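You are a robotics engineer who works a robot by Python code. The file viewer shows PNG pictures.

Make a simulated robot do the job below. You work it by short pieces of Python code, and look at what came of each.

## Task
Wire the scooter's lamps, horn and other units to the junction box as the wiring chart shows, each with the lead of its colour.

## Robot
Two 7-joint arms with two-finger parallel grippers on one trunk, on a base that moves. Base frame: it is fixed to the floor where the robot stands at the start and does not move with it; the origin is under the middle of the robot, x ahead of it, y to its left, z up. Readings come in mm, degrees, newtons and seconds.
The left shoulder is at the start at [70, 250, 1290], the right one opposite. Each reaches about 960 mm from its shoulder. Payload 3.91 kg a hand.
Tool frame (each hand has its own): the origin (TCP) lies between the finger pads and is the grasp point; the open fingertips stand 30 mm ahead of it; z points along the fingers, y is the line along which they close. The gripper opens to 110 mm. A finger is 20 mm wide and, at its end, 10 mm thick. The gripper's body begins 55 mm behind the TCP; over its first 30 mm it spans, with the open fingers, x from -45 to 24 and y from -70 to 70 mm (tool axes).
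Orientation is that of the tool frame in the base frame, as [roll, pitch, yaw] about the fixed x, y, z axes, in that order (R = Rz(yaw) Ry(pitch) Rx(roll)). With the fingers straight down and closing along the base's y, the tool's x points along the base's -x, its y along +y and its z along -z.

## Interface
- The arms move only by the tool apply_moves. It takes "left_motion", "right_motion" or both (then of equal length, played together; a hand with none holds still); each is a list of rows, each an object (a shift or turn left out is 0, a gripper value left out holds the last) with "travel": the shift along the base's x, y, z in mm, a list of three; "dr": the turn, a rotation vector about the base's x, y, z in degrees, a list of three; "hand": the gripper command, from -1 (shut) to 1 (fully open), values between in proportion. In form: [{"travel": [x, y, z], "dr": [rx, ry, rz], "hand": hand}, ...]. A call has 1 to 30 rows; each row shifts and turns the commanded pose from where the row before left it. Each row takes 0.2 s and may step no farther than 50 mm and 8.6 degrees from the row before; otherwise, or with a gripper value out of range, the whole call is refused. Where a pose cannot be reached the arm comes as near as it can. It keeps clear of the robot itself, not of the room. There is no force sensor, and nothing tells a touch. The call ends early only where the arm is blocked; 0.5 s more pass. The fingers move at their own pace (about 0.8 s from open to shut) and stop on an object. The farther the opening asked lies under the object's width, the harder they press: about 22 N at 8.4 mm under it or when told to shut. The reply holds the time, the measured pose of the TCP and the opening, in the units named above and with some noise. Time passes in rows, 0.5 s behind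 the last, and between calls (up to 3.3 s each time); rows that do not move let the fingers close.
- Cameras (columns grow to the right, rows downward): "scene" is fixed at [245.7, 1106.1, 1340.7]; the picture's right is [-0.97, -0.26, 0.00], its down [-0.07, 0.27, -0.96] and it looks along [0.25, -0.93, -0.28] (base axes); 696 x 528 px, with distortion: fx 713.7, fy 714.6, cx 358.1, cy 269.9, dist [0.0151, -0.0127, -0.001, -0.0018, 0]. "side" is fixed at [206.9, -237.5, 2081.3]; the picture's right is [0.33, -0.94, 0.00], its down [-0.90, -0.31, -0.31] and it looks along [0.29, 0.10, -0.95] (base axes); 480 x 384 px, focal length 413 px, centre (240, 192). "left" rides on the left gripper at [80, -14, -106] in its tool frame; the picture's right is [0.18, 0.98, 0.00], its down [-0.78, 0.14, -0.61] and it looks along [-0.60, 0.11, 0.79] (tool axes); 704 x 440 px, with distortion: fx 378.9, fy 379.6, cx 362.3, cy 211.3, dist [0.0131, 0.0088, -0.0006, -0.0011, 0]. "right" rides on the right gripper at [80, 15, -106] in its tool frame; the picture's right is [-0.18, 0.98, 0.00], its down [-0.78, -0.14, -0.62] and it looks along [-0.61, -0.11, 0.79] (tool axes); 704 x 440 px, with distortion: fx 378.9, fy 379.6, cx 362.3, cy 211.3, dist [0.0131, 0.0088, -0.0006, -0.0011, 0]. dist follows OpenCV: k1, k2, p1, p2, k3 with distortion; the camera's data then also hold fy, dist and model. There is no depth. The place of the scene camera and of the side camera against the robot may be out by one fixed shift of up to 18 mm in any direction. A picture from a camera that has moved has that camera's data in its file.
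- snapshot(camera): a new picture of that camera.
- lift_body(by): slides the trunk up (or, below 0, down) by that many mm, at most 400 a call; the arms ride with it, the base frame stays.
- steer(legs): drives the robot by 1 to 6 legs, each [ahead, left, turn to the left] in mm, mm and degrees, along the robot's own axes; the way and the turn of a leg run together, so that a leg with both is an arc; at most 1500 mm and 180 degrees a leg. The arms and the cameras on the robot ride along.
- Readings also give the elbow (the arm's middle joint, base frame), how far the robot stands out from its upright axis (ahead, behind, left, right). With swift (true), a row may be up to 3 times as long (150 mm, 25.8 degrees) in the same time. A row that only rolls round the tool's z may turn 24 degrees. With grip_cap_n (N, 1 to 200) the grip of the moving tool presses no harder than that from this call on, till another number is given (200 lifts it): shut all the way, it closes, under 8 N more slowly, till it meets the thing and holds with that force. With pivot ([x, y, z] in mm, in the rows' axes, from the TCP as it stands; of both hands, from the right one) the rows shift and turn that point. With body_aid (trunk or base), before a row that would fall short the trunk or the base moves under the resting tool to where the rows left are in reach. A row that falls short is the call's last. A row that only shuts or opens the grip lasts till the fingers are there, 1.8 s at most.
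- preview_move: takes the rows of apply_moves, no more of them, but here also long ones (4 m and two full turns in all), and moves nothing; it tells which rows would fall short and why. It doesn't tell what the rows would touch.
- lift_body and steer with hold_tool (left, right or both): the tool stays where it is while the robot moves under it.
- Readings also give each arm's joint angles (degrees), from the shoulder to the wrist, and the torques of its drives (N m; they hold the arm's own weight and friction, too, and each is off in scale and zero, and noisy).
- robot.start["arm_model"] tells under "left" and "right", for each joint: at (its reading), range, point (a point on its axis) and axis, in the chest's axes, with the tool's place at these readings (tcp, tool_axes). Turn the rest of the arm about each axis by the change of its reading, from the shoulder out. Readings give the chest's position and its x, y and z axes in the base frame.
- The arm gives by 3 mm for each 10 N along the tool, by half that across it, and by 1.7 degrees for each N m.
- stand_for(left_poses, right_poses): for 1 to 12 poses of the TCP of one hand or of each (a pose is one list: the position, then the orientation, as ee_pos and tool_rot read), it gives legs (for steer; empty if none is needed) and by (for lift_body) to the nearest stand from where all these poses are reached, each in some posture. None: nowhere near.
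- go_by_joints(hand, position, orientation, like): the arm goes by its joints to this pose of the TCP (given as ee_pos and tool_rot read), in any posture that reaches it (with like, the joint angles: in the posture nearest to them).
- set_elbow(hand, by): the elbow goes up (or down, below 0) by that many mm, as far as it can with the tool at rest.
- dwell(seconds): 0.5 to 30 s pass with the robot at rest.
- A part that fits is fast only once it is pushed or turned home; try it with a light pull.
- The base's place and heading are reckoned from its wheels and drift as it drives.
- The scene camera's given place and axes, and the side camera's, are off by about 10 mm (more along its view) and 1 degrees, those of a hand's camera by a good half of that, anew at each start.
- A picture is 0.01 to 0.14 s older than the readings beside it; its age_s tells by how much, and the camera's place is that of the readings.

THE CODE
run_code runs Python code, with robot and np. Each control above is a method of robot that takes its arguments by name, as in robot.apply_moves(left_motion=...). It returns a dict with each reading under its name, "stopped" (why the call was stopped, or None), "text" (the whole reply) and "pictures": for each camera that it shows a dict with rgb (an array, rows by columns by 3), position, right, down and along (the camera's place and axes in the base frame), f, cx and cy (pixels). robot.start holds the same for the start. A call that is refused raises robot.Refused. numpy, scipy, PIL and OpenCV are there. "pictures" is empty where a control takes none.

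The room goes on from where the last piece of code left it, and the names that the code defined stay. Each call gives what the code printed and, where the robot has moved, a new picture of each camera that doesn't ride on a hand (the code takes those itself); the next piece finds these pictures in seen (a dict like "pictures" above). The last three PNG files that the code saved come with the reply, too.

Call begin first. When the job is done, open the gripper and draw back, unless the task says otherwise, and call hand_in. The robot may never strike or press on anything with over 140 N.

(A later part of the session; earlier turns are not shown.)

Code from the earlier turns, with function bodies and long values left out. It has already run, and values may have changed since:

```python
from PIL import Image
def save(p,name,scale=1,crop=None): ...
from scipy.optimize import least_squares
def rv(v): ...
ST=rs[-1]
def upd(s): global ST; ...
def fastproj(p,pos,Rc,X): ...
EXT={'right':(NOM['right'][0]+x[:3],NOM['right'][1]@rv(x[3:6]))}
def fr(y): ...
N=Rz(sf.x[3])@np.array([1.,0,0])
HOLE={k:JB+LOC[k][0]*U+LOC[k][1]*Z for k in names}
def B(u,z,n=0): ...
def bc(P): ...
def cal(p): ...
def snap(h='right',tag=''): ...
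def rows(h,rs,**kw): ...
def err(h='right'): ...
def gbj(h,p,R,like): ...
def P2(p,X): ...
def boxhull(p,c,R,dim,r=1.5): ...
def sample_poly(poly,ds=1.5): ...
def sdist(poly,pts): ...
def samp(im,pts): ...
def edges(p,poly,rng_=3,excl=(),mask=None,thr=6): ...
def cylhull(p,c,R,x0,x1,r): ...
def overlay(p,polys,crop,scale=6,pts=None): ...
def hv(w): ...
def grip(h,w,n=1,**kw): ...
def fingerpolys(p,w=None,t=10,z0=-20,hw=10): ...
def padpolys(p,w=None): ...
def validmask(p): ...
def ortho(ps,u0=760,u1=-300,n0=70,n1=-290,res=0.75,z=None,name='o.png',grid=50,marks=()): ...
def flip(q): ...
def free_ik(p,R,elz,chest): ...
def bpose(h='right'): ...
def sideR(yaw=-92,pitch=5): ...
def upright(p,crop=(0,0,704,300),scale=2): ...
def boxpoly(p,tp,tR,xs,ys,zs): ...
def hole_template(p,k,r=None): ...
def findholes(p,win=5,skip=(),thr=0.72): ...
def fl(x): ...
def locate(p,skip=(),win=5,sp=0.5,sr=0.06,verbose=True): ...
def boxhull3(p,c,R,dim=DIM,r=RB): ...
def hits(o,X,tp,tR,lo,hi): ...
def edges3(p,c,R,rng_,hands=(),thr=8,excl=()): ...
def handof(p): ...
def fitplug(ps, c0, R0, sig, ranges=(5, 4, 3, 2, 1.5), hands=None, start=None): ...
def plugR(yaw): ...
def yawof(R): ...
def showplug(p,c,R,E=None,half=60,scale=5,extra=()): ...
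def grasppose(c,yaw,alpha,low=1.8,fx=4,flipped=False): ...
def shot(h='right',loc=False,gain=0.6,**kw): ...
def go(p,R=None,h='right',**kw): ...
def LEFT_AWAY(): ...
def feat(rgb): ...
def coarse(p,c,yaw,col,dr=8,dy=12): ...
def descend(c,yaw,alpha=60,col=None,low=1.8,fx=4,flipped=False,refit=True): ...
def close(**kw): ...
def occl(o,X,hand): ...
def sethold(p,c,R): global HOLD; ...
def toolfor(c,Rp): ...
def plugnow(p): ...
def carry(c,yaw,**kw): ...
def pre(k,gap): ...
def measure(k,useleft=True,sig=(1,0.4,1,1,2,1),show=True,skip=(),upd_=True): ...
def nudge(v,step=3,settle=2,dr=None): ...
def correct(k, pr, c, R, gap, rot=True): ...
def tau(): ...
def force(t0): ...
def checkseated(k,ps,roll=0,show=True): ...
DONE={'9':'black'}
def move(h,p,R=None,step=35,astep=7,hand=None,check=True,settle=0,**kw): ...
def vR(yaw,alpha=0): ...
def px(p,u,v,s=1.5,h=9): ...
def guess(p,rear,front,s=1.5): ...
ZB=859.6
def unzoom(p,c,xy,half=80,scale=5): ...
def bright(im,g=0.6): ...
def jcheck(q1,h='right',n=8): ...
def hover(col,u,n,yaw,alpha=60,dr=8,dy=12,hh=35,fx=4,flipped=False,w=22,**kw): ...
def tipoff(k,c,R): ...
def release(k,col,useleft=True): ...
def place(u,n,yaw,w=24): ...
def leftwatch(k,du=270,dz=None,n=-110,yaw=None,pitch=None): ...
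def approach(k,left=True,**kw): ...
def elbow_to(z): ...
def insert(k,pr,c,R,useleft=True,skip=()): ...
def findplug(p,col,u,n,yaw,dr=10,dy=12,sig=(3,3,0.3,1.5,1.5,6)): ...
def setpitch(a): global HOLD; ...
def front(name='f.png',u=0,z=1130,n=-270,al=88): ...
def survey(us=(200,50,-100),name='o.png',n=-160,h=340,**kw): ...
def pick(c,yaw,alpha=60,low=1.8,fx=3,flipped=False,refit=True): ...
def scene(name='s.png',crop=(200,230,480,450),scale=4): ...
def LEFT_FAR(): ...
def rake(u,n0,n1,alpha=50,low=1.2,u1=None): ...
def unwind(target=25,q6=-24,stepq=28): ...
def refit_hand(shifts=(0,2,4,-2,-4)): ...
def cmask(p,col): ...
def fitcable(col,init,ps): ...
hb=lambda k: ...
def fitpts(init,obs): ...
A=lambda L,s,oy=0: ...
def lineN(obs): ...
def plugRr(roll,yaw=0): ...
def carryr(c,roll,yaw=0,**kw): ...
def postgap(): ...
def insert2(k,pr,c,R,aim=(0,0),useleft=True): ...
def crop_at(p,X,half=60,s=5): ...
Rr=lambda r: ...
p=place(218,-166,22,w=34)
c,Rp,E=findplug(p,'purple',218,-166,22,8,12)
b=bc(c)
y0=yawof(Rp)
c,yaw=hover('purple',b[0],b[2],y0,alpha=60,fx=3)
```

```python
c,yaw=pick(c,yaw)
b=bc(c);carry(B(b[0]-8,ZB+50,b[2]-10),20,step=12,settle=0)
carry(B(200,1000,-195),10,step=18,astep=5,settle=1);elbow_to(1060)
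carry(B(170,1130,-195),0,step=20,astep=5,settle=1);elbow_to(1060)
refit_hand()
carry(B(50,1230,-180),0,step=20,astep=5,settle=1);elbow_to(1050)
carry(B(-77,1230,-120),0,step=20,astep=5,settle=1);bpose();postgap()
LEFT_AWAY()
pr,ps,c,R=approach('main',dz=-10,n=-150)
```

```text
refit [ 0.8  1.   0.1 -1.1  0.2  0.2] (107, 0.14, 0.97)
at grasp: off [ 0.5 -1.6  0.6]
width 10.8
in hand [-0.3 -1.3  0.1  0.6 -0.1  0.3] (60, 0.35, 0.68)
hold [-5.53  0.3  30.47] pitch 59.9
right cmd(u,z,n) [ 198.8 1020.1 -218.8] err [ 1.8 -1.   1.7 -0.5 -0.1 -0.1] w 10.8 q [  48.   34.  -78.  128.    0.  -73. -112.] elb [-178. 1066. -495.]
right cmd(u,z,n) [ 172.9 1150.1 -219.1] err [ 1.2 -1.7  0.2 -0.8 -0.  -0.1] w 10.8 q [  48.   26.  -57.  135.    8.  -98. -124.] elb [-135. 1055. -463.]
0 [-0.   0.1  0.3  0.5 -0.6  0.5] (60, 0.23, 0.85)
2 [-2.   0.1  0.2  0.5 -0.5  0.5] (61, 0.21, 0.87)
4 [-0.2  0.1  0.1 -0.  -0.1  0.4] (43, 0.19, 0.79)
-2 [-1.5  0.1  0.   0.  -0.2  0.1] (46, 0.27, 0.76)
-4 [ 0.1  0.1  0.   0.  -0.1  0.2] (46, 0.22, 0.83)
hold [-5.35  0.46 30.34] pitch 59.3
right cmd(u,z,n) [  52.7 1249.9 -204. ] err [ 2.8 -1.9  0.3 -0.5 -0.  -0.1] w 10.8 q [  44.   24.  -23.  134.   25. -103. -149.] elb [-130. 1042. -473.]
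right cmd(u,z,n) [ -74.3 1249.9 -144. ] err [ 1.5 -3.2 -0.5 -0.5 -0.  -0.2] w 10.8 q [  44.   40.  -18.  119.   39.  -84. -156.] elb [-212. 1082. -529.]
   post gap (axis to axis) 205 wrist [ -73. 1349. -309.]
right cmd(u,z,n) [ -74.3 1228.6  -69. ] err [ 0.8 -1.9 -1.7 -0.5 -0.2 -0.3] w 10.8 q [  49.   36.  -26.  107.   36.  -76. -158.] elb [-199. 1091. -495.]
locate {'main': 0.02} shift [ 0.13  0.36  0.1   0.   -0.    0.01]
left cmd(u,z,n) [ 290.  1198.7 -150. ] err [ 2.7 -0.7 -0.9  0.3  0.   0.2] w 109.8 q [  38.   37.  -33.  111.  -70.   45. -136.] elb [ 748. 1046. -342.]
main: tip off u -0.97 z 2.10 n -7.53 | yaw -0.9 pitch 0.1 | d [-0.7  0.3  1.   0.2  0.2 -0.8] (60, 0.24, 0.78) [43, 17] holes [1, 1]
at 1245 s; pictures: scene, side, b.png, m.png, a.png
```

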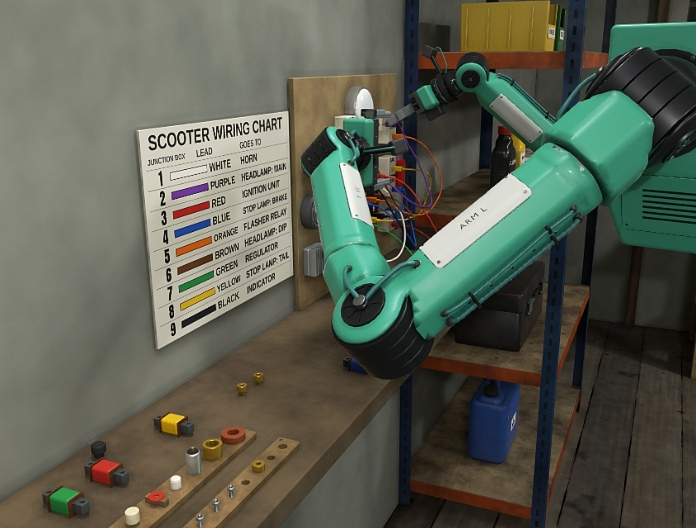

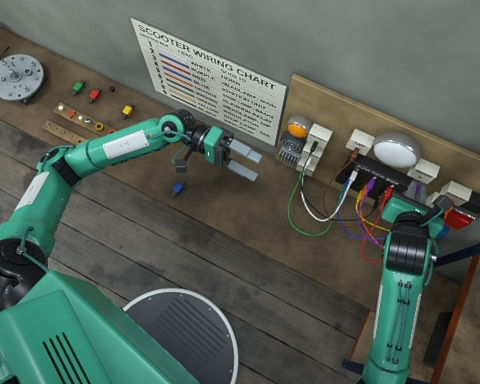

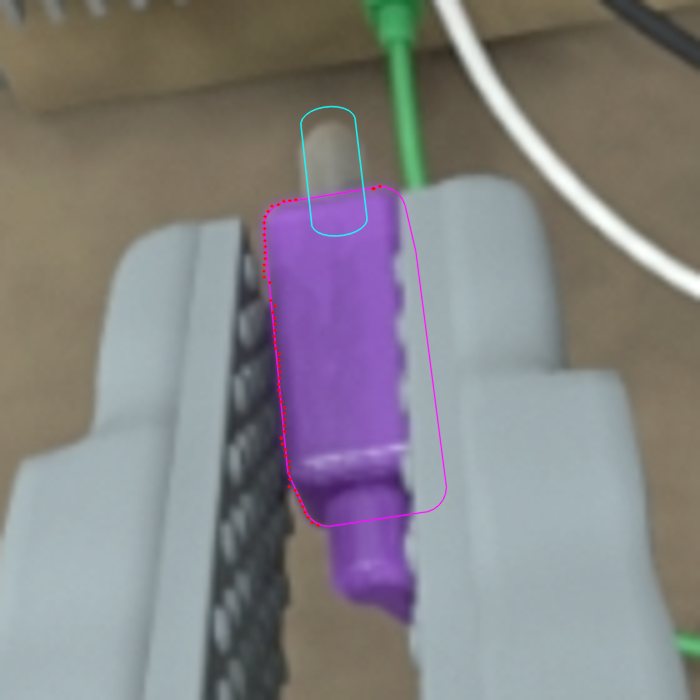

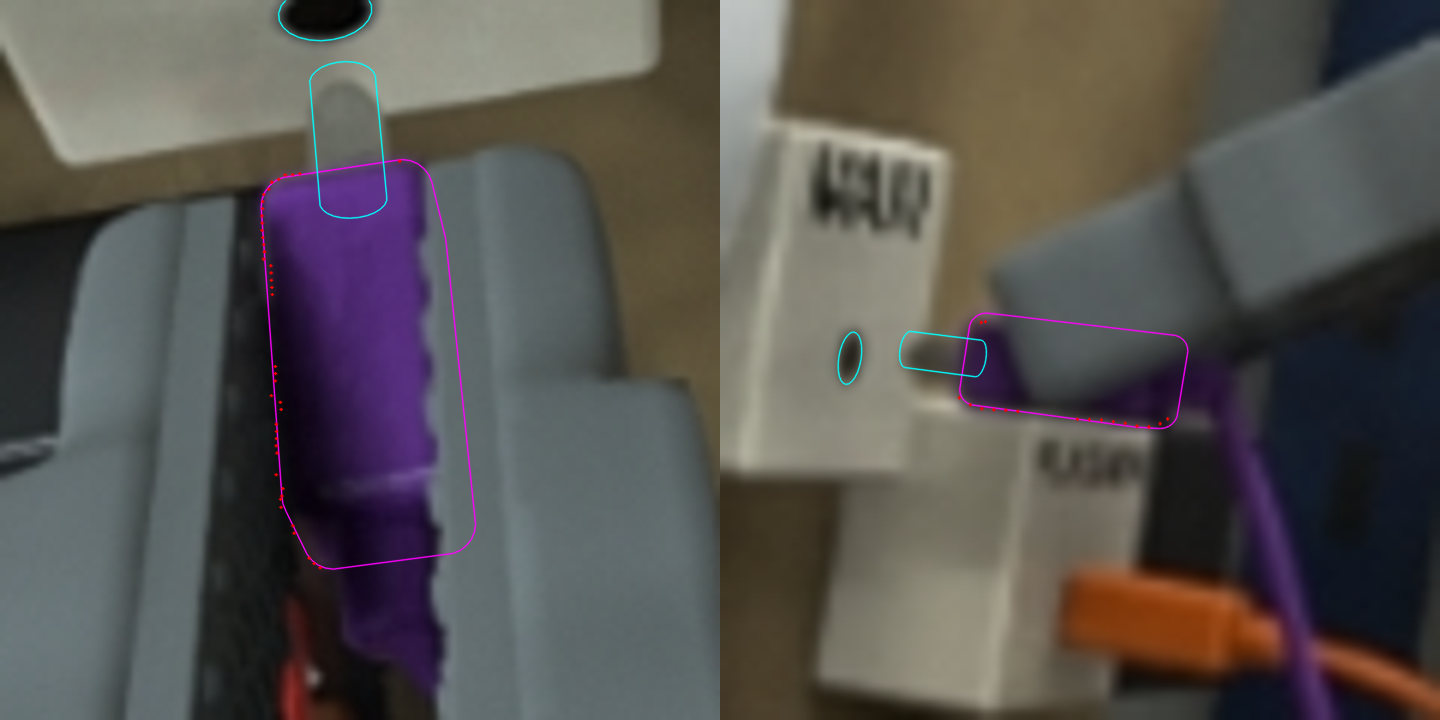

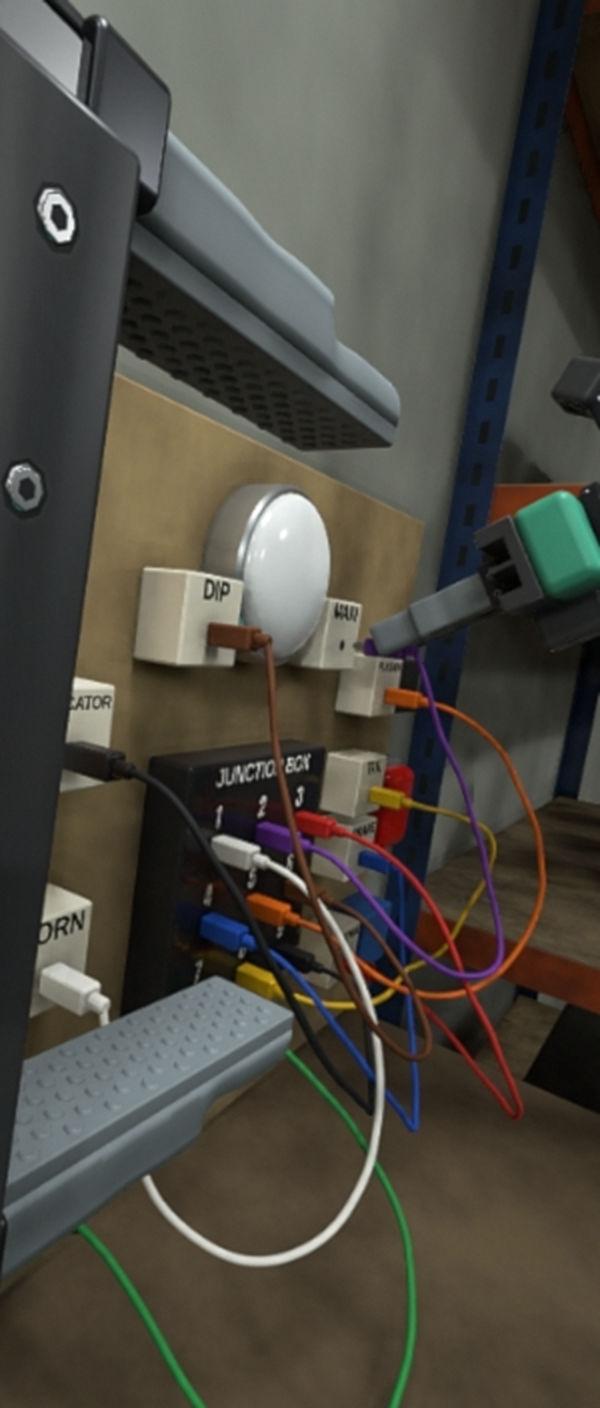

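```python
sethold(pr,c,R)
dep=insert2('main',pr,c,R);print('depth',dep)
Image.open('m.png').save('b.png')
if dep>8.8: release('main','purple')
```

```text
hold [-4.81  0.28 29.25] pitch 59.5
main: tip off u -0.33 z 0.75 n -4.28 | yaw -0.8 pitch -0.1 | d [-0.1  0.3 -0.1  0.   0.2 -0.6] (60, 0.26, 0.77) [43, 17] holes [1, 1]
main: tip off u 0.59 z 0.75 n -4.75 | yaw -0.6 pitch -0.1 | d [-0.2  0.2  0.1  0.2  0.1 -0.6] (61, 0.25, 0.7) [44, 17] holes [1, 1]
main: tip off u -0.02 z 0.26 n -4.18 | yaw -0.5 pitch -0.0 | d [-0.4  0.1  0.5  0.2  0.1 -0.4] (67, 0.22, 0.69) [50, 17] holes [1, 1]
main: tip off u -0.36 z -0.17 n 3.03 | yaw -0.7 pitch -0.1 | d [ 0.4  0.2 -0.5  0.2  0.1 -0.5] (64, 0.21, 0.78) [47, 17] holes [0, 0]
   F [0.7 0.9 3.5]
main: tip off u -1.20 z -0.32 n 9.77 | yaw 0.0 pitch -0.6 | d [ 0.3 -0.  -0.4  0.1  0.2  0.1] (63, 0.17, 0.89) [48, 15] holes [0, 0]
   F [-0.3  3.5 10.3]
main: tip off u -1.16 z -0.45 n 9.39 | yaw -0.2 pitch 0.0 | d [ 0.5  0.  -0.6  0.1  0.1  0. ] (68, 0.18, 0.9) [50, 18] holes [0, 0]
   pull F [ 0.8 -0.3 -2.4]
main: tip off u -0.40 z -1.14 n 10.00 | yaw 0.1 pitch -0.5 | d [ 0.7  0.1 -0.9 -0.1  0.2  0.1] (67, 0.16, 0.82) [46, 21] holes [0, 0]
   F [-0.5  2.   9. ]
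depth 9.885104221749192
main seat gap -1.64 d [ 1.6  1.5 -1.7  1.1  0.2 -0.5] (135, 0.24, 0.75)
at 1257 s; pictures: scene, side, b.png, a.png, m.png
```

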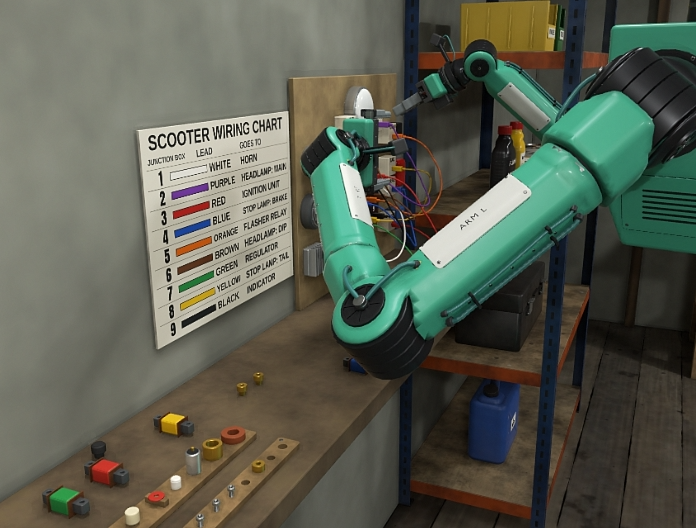

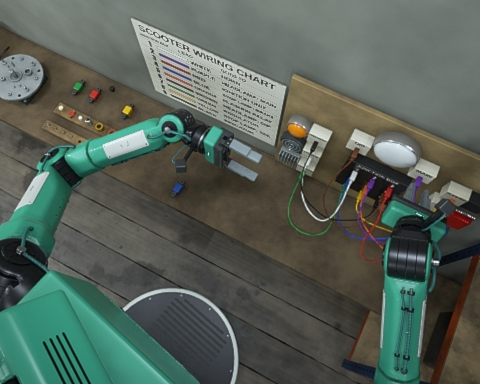

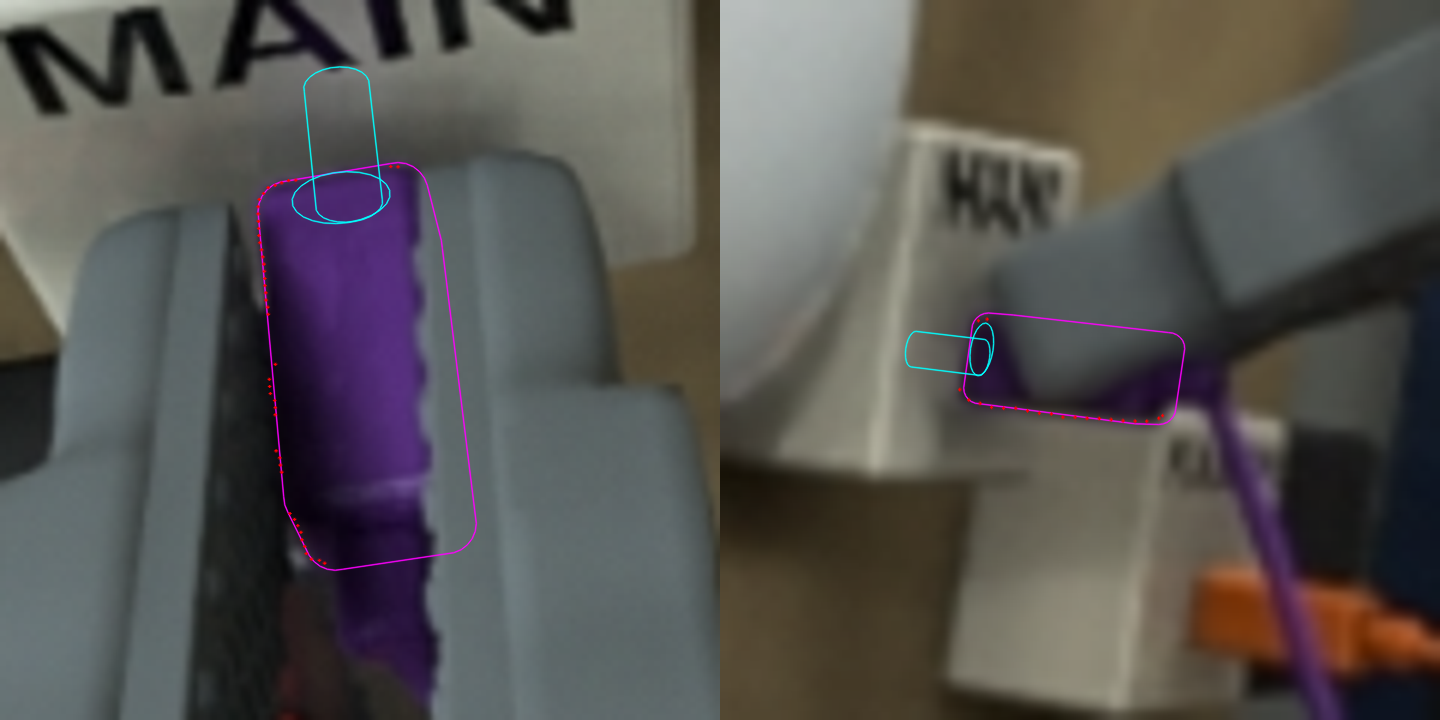

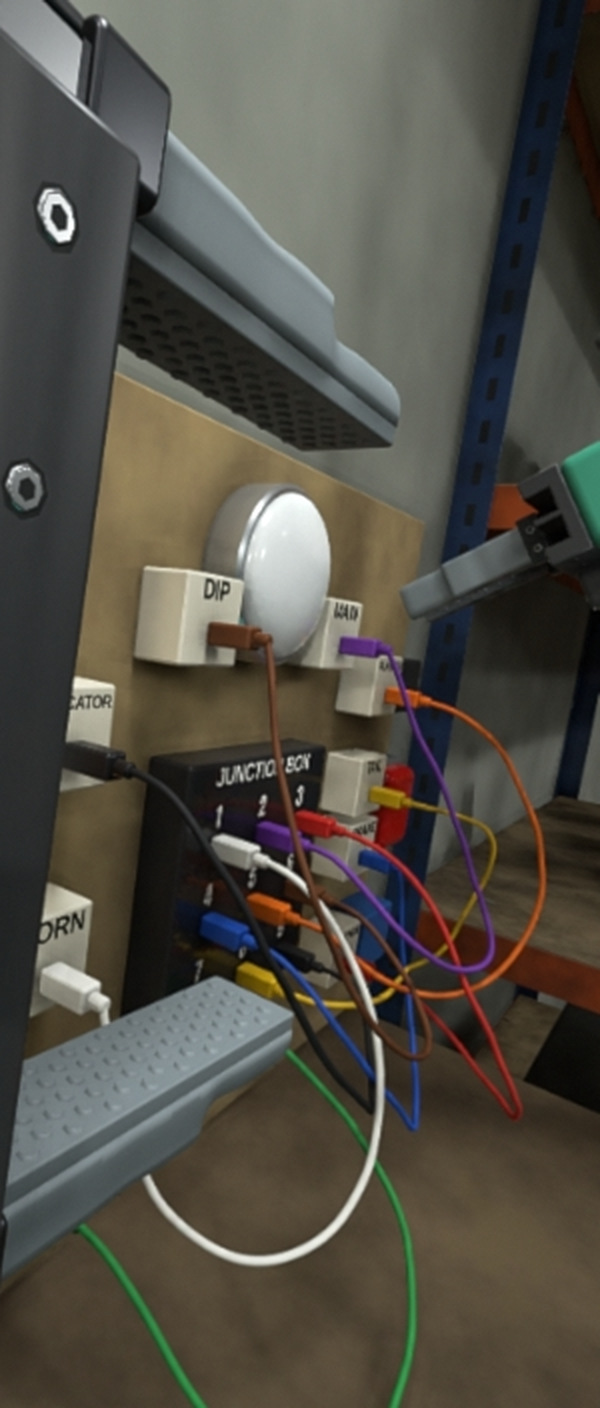

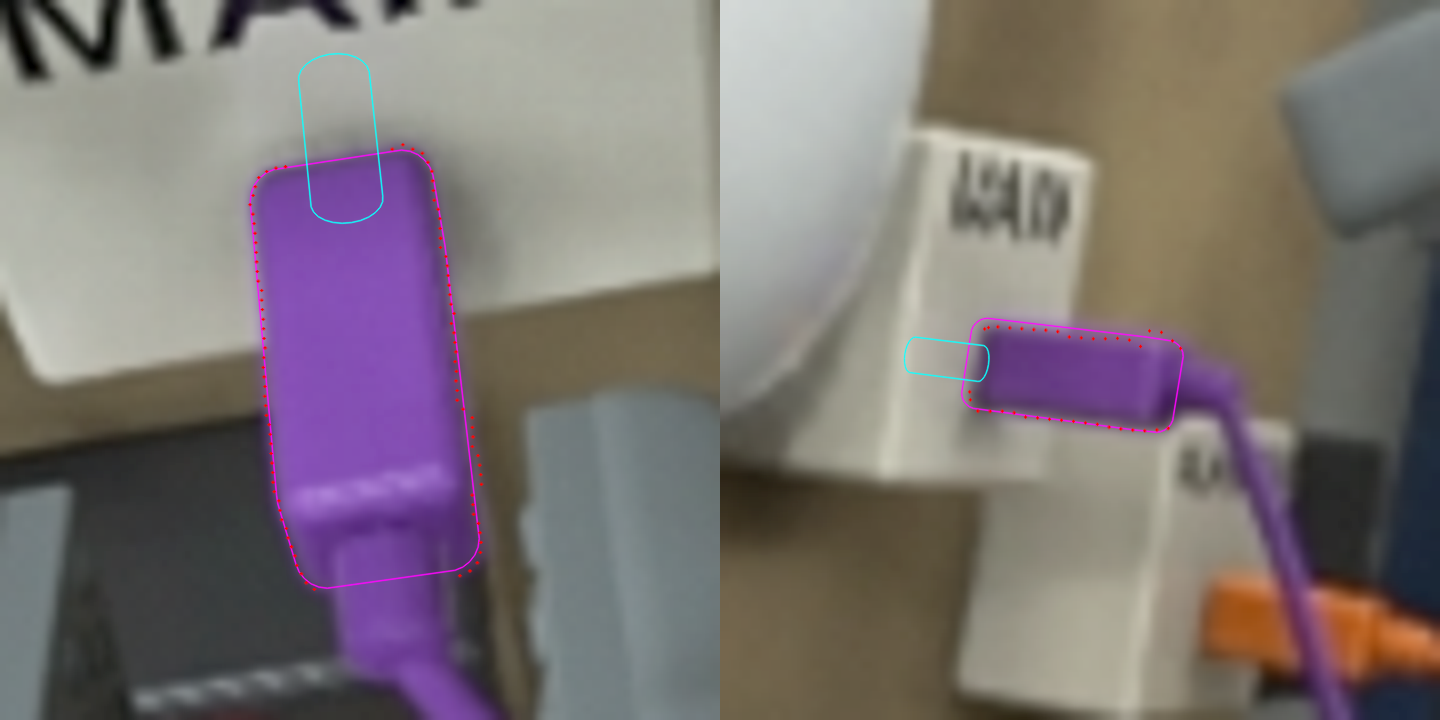

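```python
move('right',B(-70,1270,-130),vR(0,65),step=20,settle=0,hand=1)
views=[]
views.append(shot('left'))
move('left',B(290,1130,-170),sideR(-88,3),settle=2);views.append(shot('left'))
LEFT_AWAY()
move('right',B(-20,1240,-170),vR(-35,85),step=20,astep=5,settle=2);bpose();postgap();views.append(shot());save(views[-1],'a.png',2,(0,0,704,330))
move('right',B(-10,1160,-215),vR(-38,88),step=20,astep=5,settle=2);bpose();views.append(shot());save(views[-1],'b.png',2,(0,0,704,330))
def depths(p,keys=None):
    out={}
    for k in keys or DONE:
        c0=HOLE[k]-13*N;R0=plugRr(60 if k=='ign' else 0);x,y=P2(p,np.array([c0]))[0]
        if not(20<x<684 and 15<y<425) or validmask(p)[int(y),int(x)]==0: continue
        try: c,R,d,E,st=fitplug([p],c0,R0,(3,3,0.01,3,0.5,0.5),(3.5,2.5,2,1.5),hands=[handof(p)])
        except Exception as e: continue
        out[k]=(c,R,d,E,st)
    return out
save(upright(views[1]),'c.png')
```

```text
right cmd(u,z,n) [ -20. 1240. -170.] err [ 0.7 -1.7  1.9 -0.5  0.3 -0.6] w 109.9 q [  43.   30.  -41.  127.  -24.  -96. -127.] elb [-162. 1044. -499.]
   post gap (axis to axis) 240 wrist [  92. 1260. -327.]
right cmd(u,z,n) [ -10. 1160. -215.] err [-0.3 -0.8  2.2 -0.4  0.5 -0.1] w 109.9 q [  31.   34.  -48.  131.  -38.  -95. -118.] elb [-168. 1010. -563.]
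at 1266 s; pictures: scene, side, a.png, b.png, c.png
```

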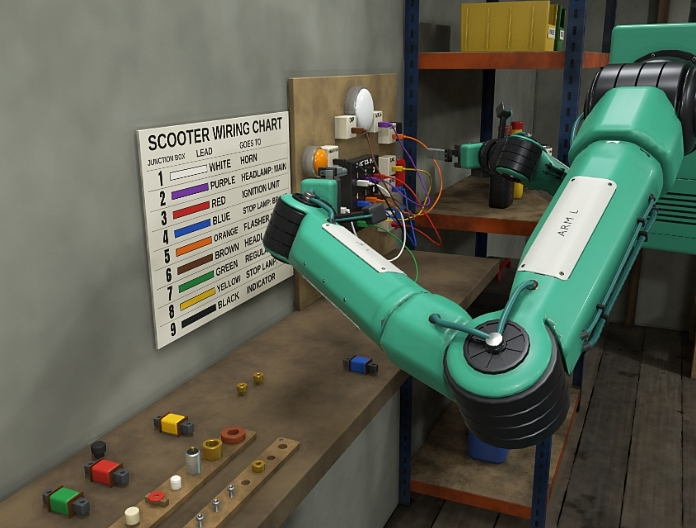

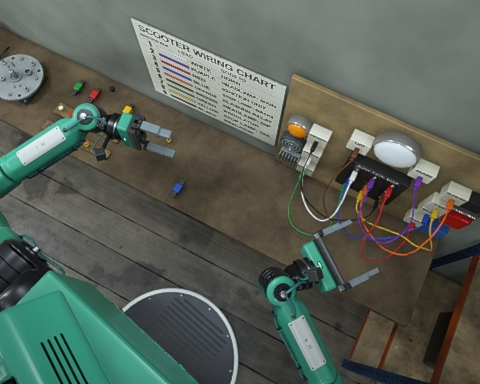

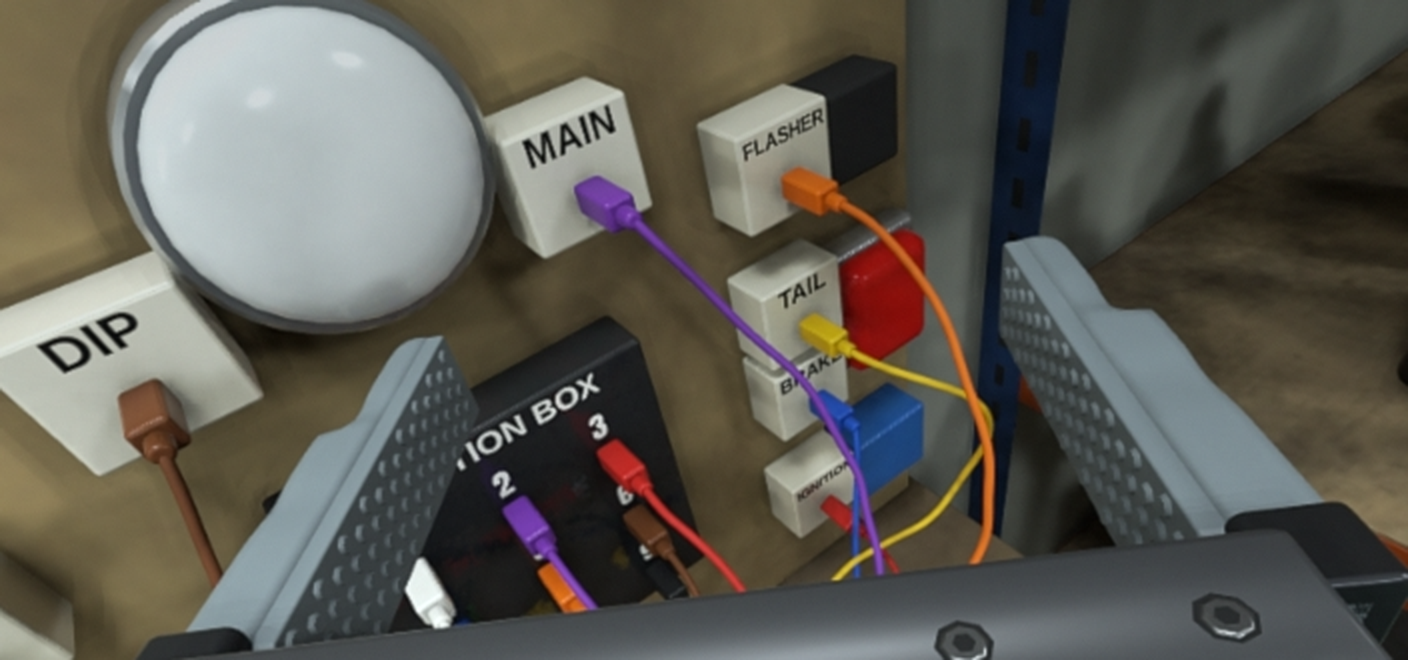

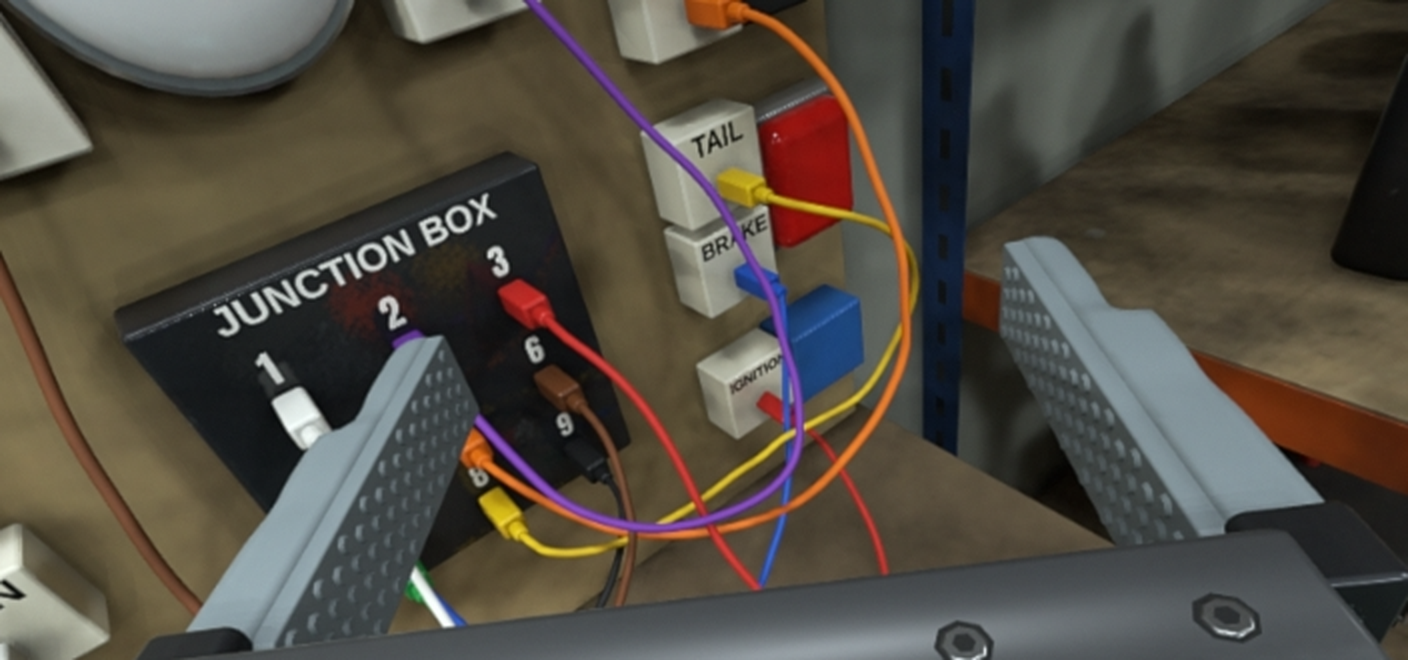

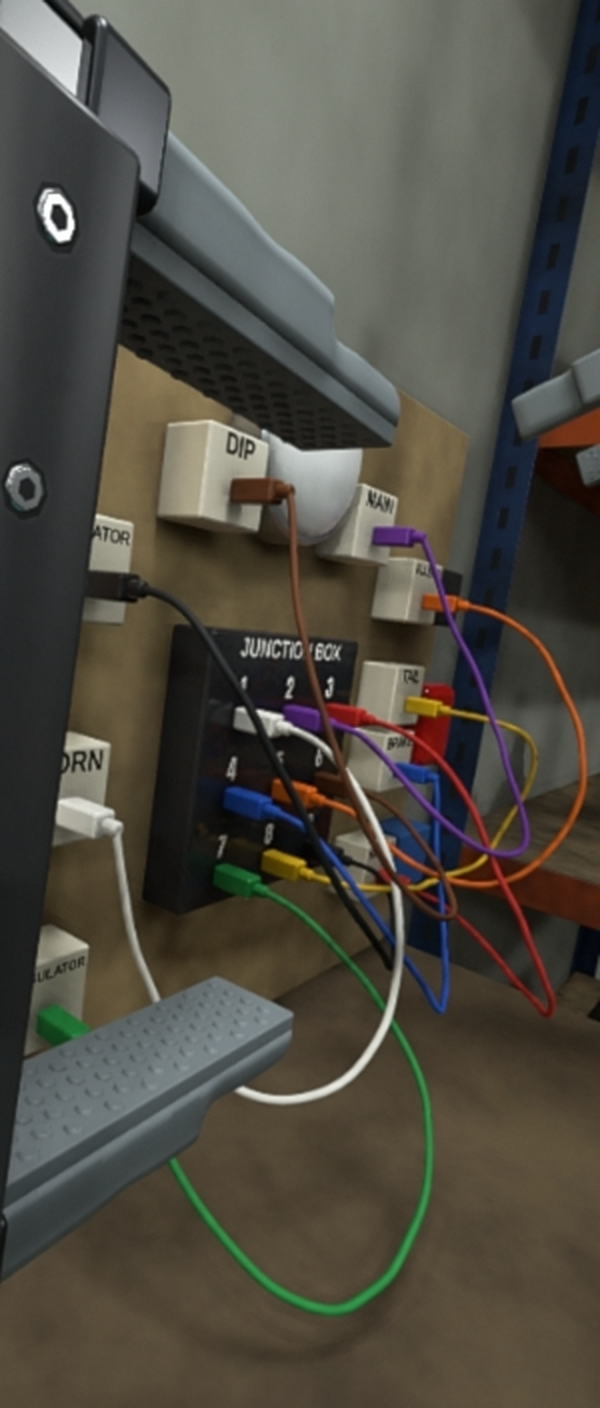

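```python
move('right',B(60,1130,-240),vR(-5,88),step=20,astep=5,settle=2);bpose();views.append(shot());save(views[-1],'a.png',2,(0,0,704,400))
move('right',B(60,1110,-235),vR(28,88),step=20,astep=5,settle=2);bpose();views.append(shot());save(views[-1],'b.png',2,(0,0,704,400))
move('right',B(90,1230,-215),vR(22,88),step=20,astep=5,settle=2);bpose();views.append(shot())
GAP={k:[] for k in DONE}
for p in views:
    o={k:v for k,v in depths(p).items() if v[4][0]>=22 and v[4][2]>0.6}
    ks=list(o);uv=P2(p,np.array([o[k][0] for k in ks]));X=np.array([HOLE[k]-13*N for k in ks]);cE,RE=EXT[p['cam']]
    def g(d):
        R=rv(d[3:])@p['tR'];return np.r_[(fastproj(p,p['tp']+d[:3]+R@cE,R@RE,X)-uv).ravel()/0.3,d[:3]/1.5,d[3:]/0.15]
    s=least_squares(g,np.zeros(6),loss='soft_l1');e=-s.fun[:-6].reshape(-1,2)*0.3
    ax=P2(p,X-N)-P2(p,X);row={}
    for k,ei,a in zip(ks,e,ax):
        if np.linalg.norm(a)>0.4: row[k]=round(float(ei@a/(a@a)),1);GAP[k].append(row[k])
    print(p['cam'],row)
print({k:(DONE[k],round(float(np.median(v)),1) if v else None,len(v)) for k,v in GAP.items()})
```

```text
right cmd(u,z,n) [  60. 1130. -240.] err [-0.4 -2.4  0.6 -0.5  0.2 -0.2] w 109.9 q [  26.   46.  -52.  138.  -29.  -66. -111.] elb [-223. 1040. -629.]
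right cmd(u,z,n) [  60. 1110. -235.] err [ 1.2 -2.4  0.3 -0.1 -0.2 -0.3] w 109.9 q [  27.   62.  -51.  130.  -22.  -18. -100.] elb [-283. 1120. -677.]
right cmd(u,z,n) [  90. 1230. -215.] err [-1.3 -2.   1.6 -0.2 -0.2 -0.5] w 109.9 q [  54.   59.  -60.  137.    3.  -40. -110.] elb [-286. 1170. -595.]
left {'9': -1.1, 'horn': 0.1, 'ind': -0.5, '4': 0.4, 'brake': 1.3, 'tail': -0.2, '1': 0.1, '5': -0.0, '6': -1.0, 'ign': 0.7, '3': -0.6, '2': 0.6}
left {'horn': -0.5, '7': 0.0, '4': 0.3, '8': -0.1, '1': 0.4, '5': 0.1, 'dip': -0.6, 'ign': -0.1, '2': 0.6, 'main': -0.2}
right {'brake': -0.0, 'tail': -0.1, 'flash': 0.3, '6': 0.2, 'dip': 0.1, 'ign': 0.3, '3': -0.3, '2': -0.2, 'main': -0.1}
right {'9': 0.4, 'brake': -0.1, '8': -0.1, 'tail': 0.1, '6': 0.0, '3': -0.1}
right {'reg': 0.8, 'horn': -0.4, 'ind': 0.1, '4': 0.7, 'brake': -0.1, '8': -0.4, 'tail': 0.5, '1': 0.3, '5': -0.2, '6': -0.5, '3': -0.6, '2': -0.1}
right {'9': -0.4, 'reg': 0.5, 'horn': -0.4, '4': 0.3, '1': 0.3, '5': -0.3, '6': 0.1, '3': -0.1, '2': 0.4}
right {'reg': -0.1, 'horn': -0.0, 'ind': 0.1, '4': 0.0, 'dip': -0.1}
{'9': ('black', -0.4, 3), 'reg': ('green', 0.5, 3), 'horn': ('white', -0.4, 5), '7': ('green', 0.0, 1), 'ind': ('black', 0.1, 3), '4': ('blue', 0.3, 5), 'brake': ('blue', -0.1, 4), '8': ('yellow', -0.1, 3), 'tail': ('yellow', 0.0, 4), '1': ('white', 0.3, 4), '5': ('orange', -0.1, 4), 'flash': ('orange', 0.3, 1), '6': ('brown', 0.0, 5), 'dip': ('brown', -0.1, 3), 'ign': ('red', 0.3, 3), '3': ('red', -0.3, 5), '2': ('purple', 0.4, 5), 'main': ('purple', -0.2, 2)}
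at 1273 s; pictures: scene, side, a.png, b.png
```

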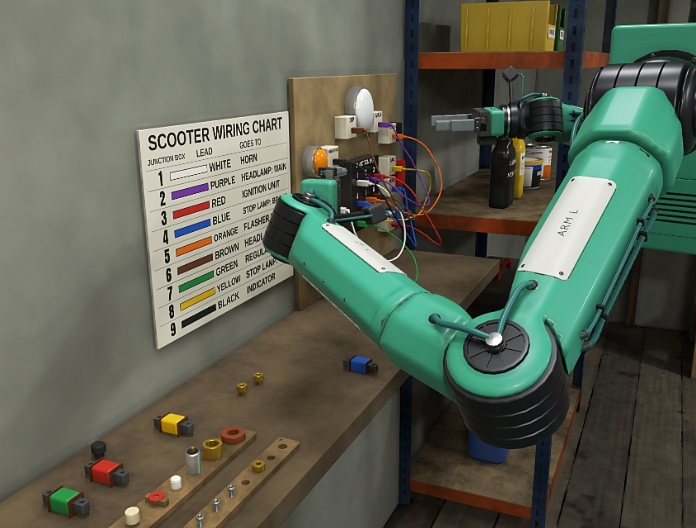

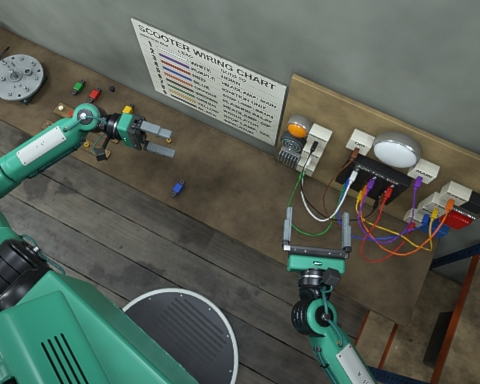

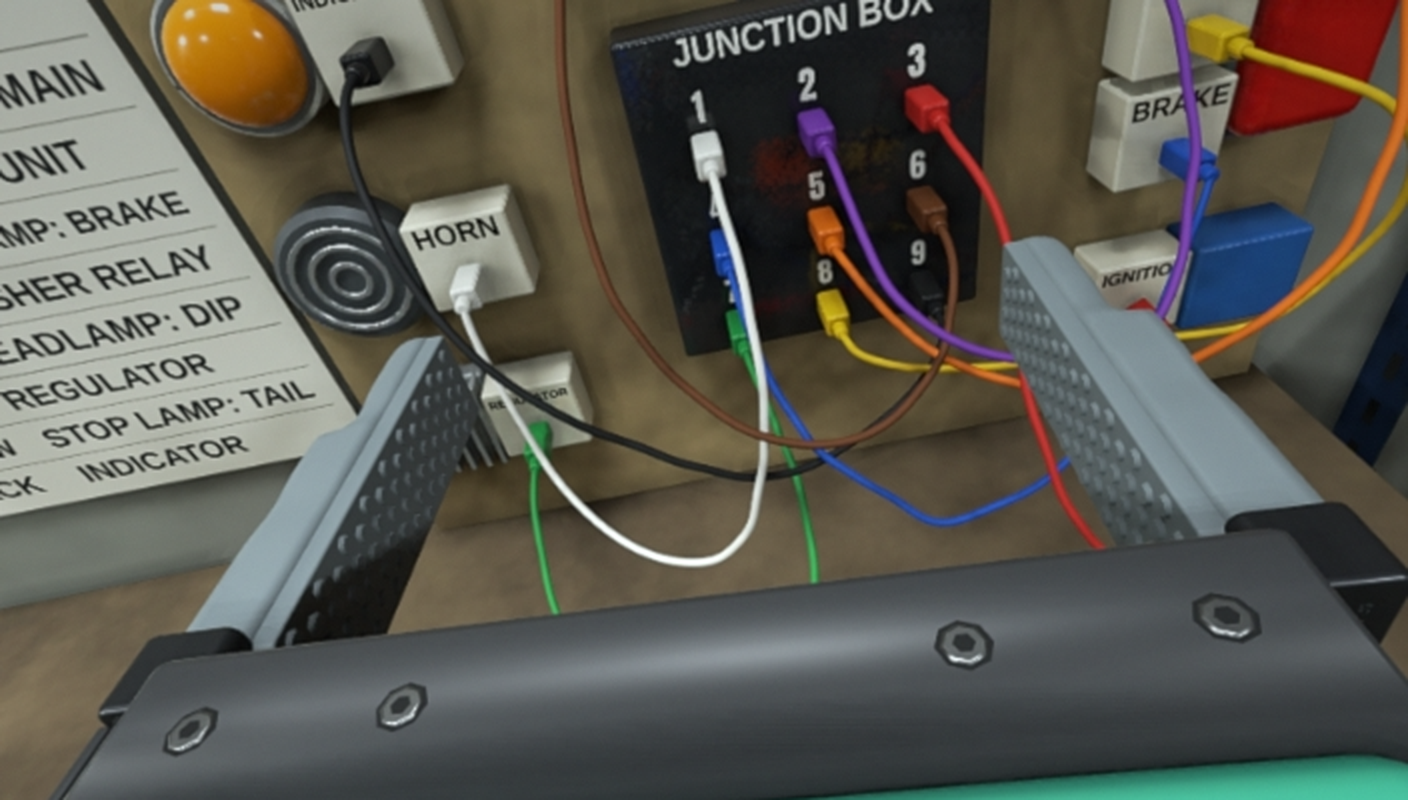

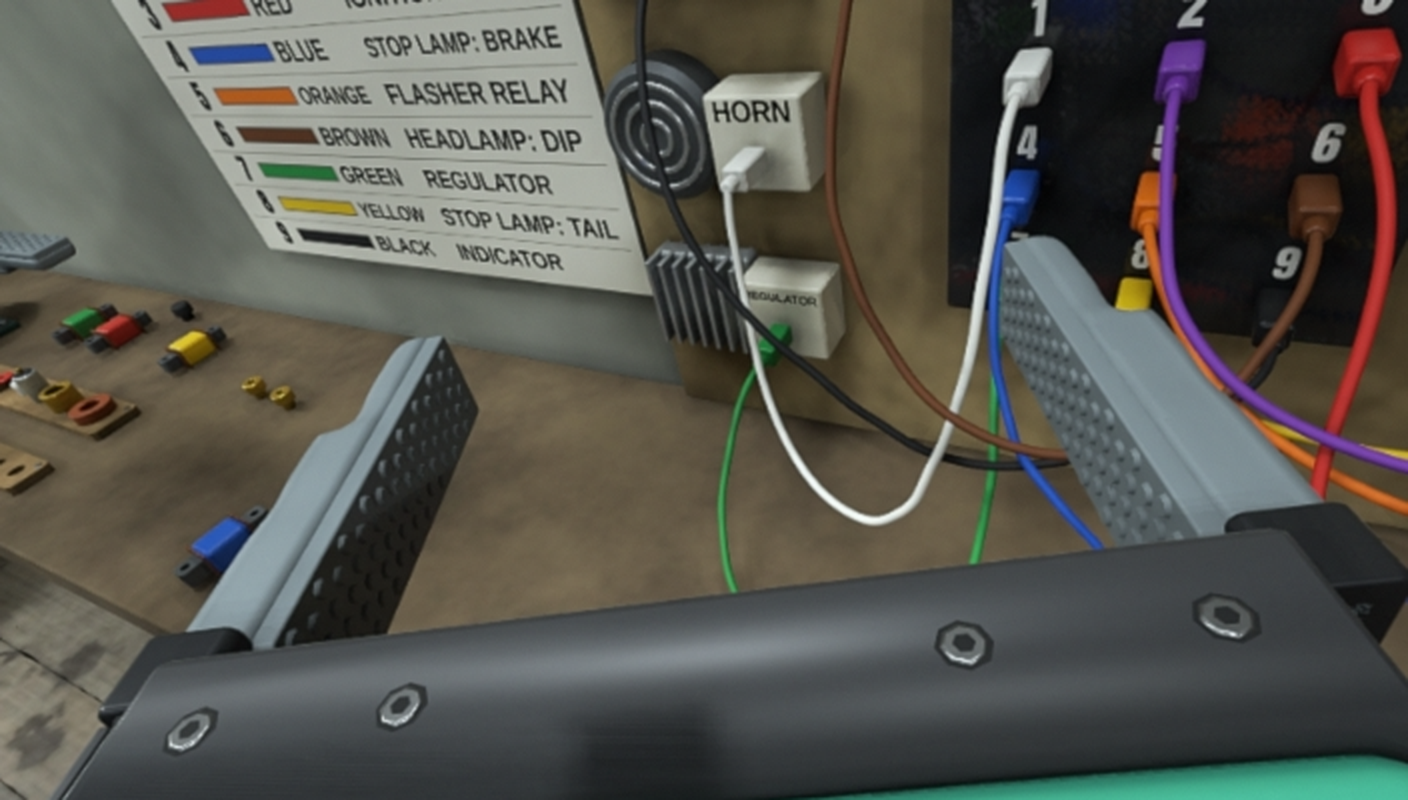

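```python
save(views[-1],'c.png',2,(0,0,704,400))
LEFT_FAR()
move('right',B(230,1230,-275),vR(40,85),step=25,astep=5,settle=1,hand=1);bpose();postgap()
upd(robot.dwell(seconds=3))
print('openings',ST['left_gripper_width'],ST['right_gripper_width'])
s0=robot.start['pictures'];s1={k:snap(k) for k in('scene','side')}
Image.fromarray(np.hstack([s0['scene']['rgb'],s1['scene']['rgb']])).save('a.png')
Image.fromarray(np.hstack([s0['side']['rgb'],s1['side']['rgb']])).resize((1440,576),Image.BICUBIC).save('b.png')
```

```text
ELBOW NEAR POST [-243.06 1155.2  -506.19]
right cmd(u,z,n) [ 230. 1230. -275.] err [ 0.3 -1.1  0.1 -0.3 -0.1 -0.6] w 109.9 q [  61.   45.  -69.  143.   10.  -45. -118.] elb [-243. 1155. -506.]
   post gap (axis to axis) 172 wrist [ 112. 1248. -424.]
openings 109.8 109.9
at 1280 s; pictures: scene, side, c.png, a.png, b.png
```

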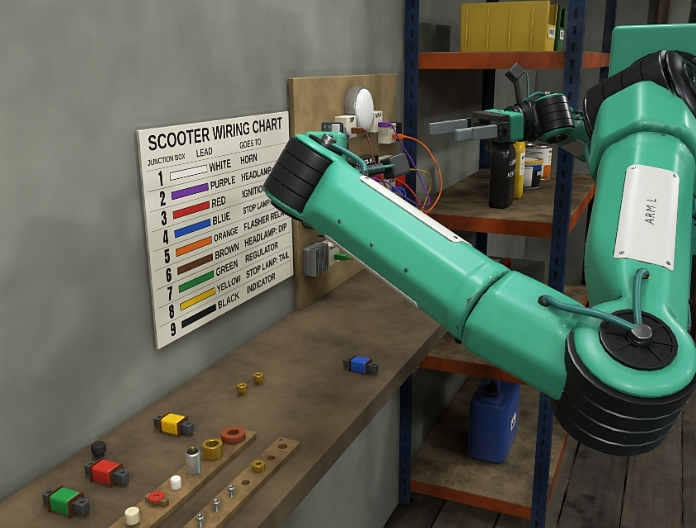

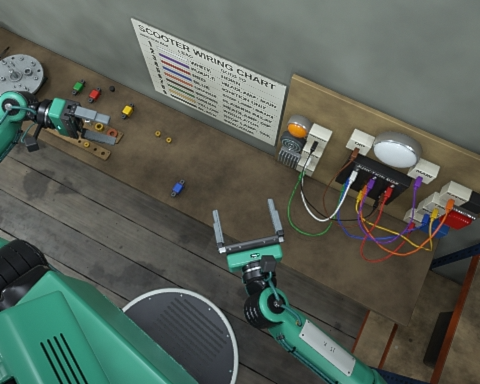

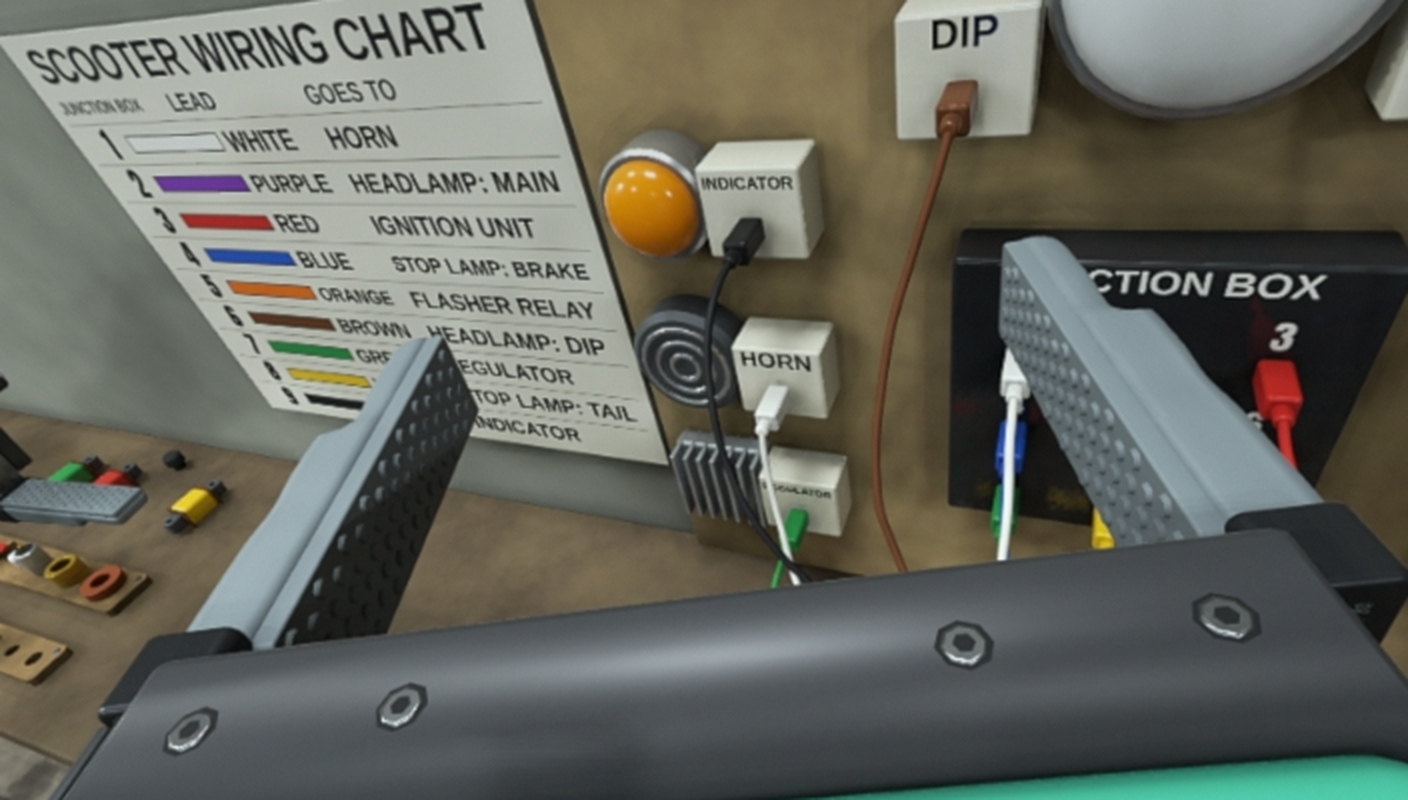

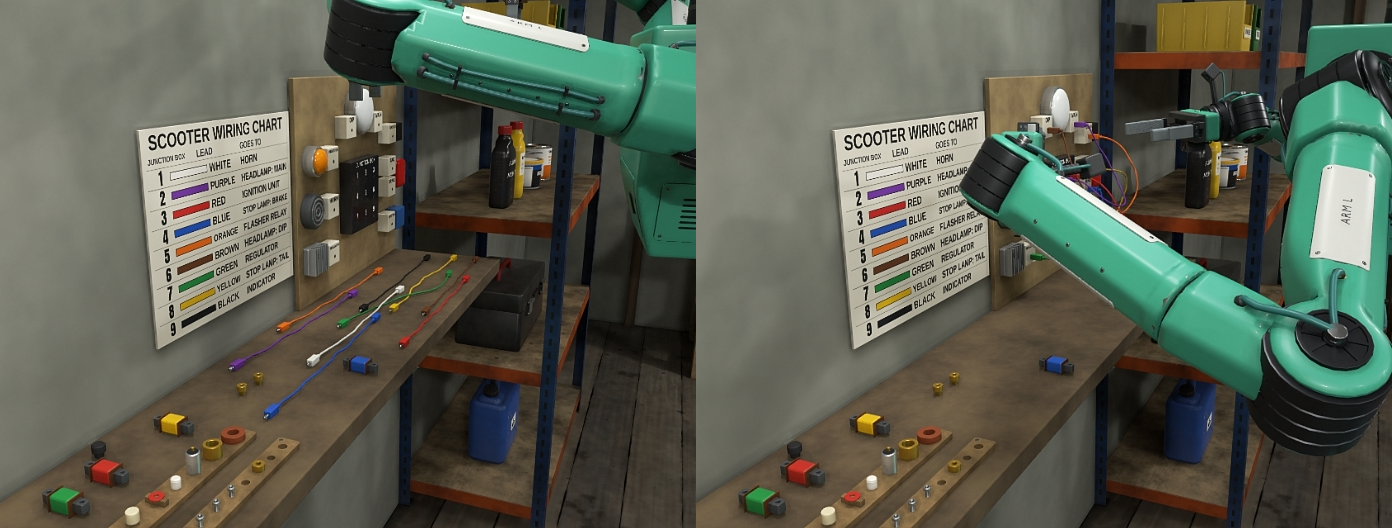

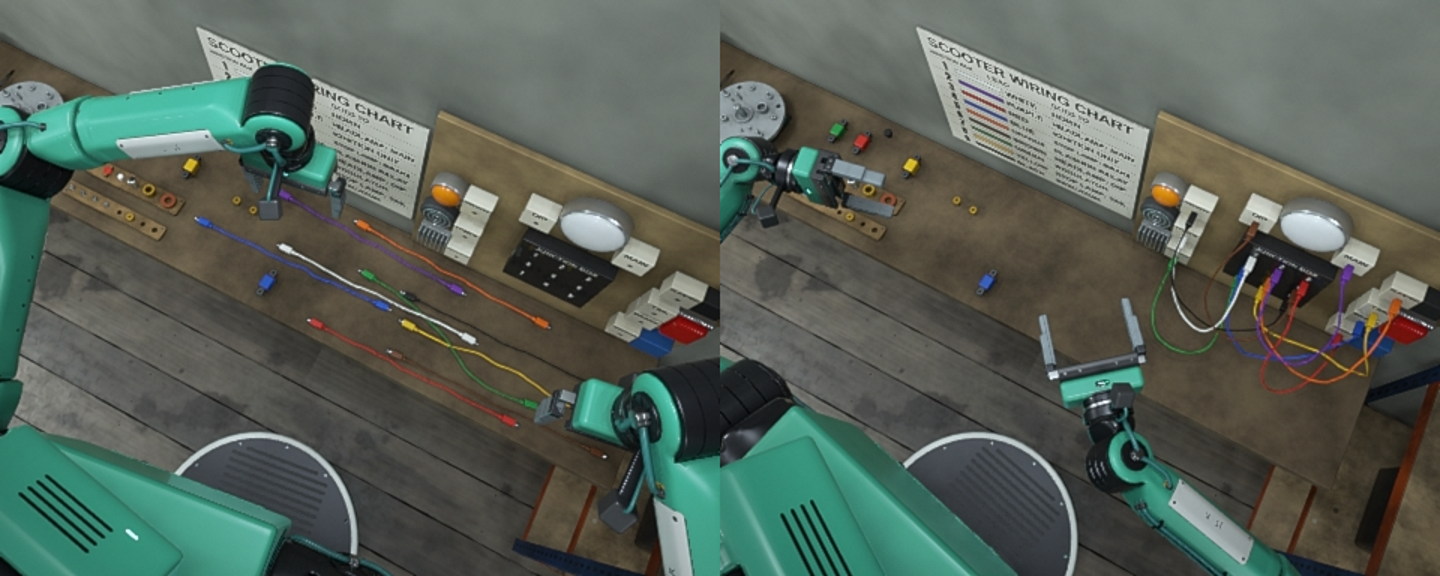

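Request:
hand_in()

```text
Handed in.
```

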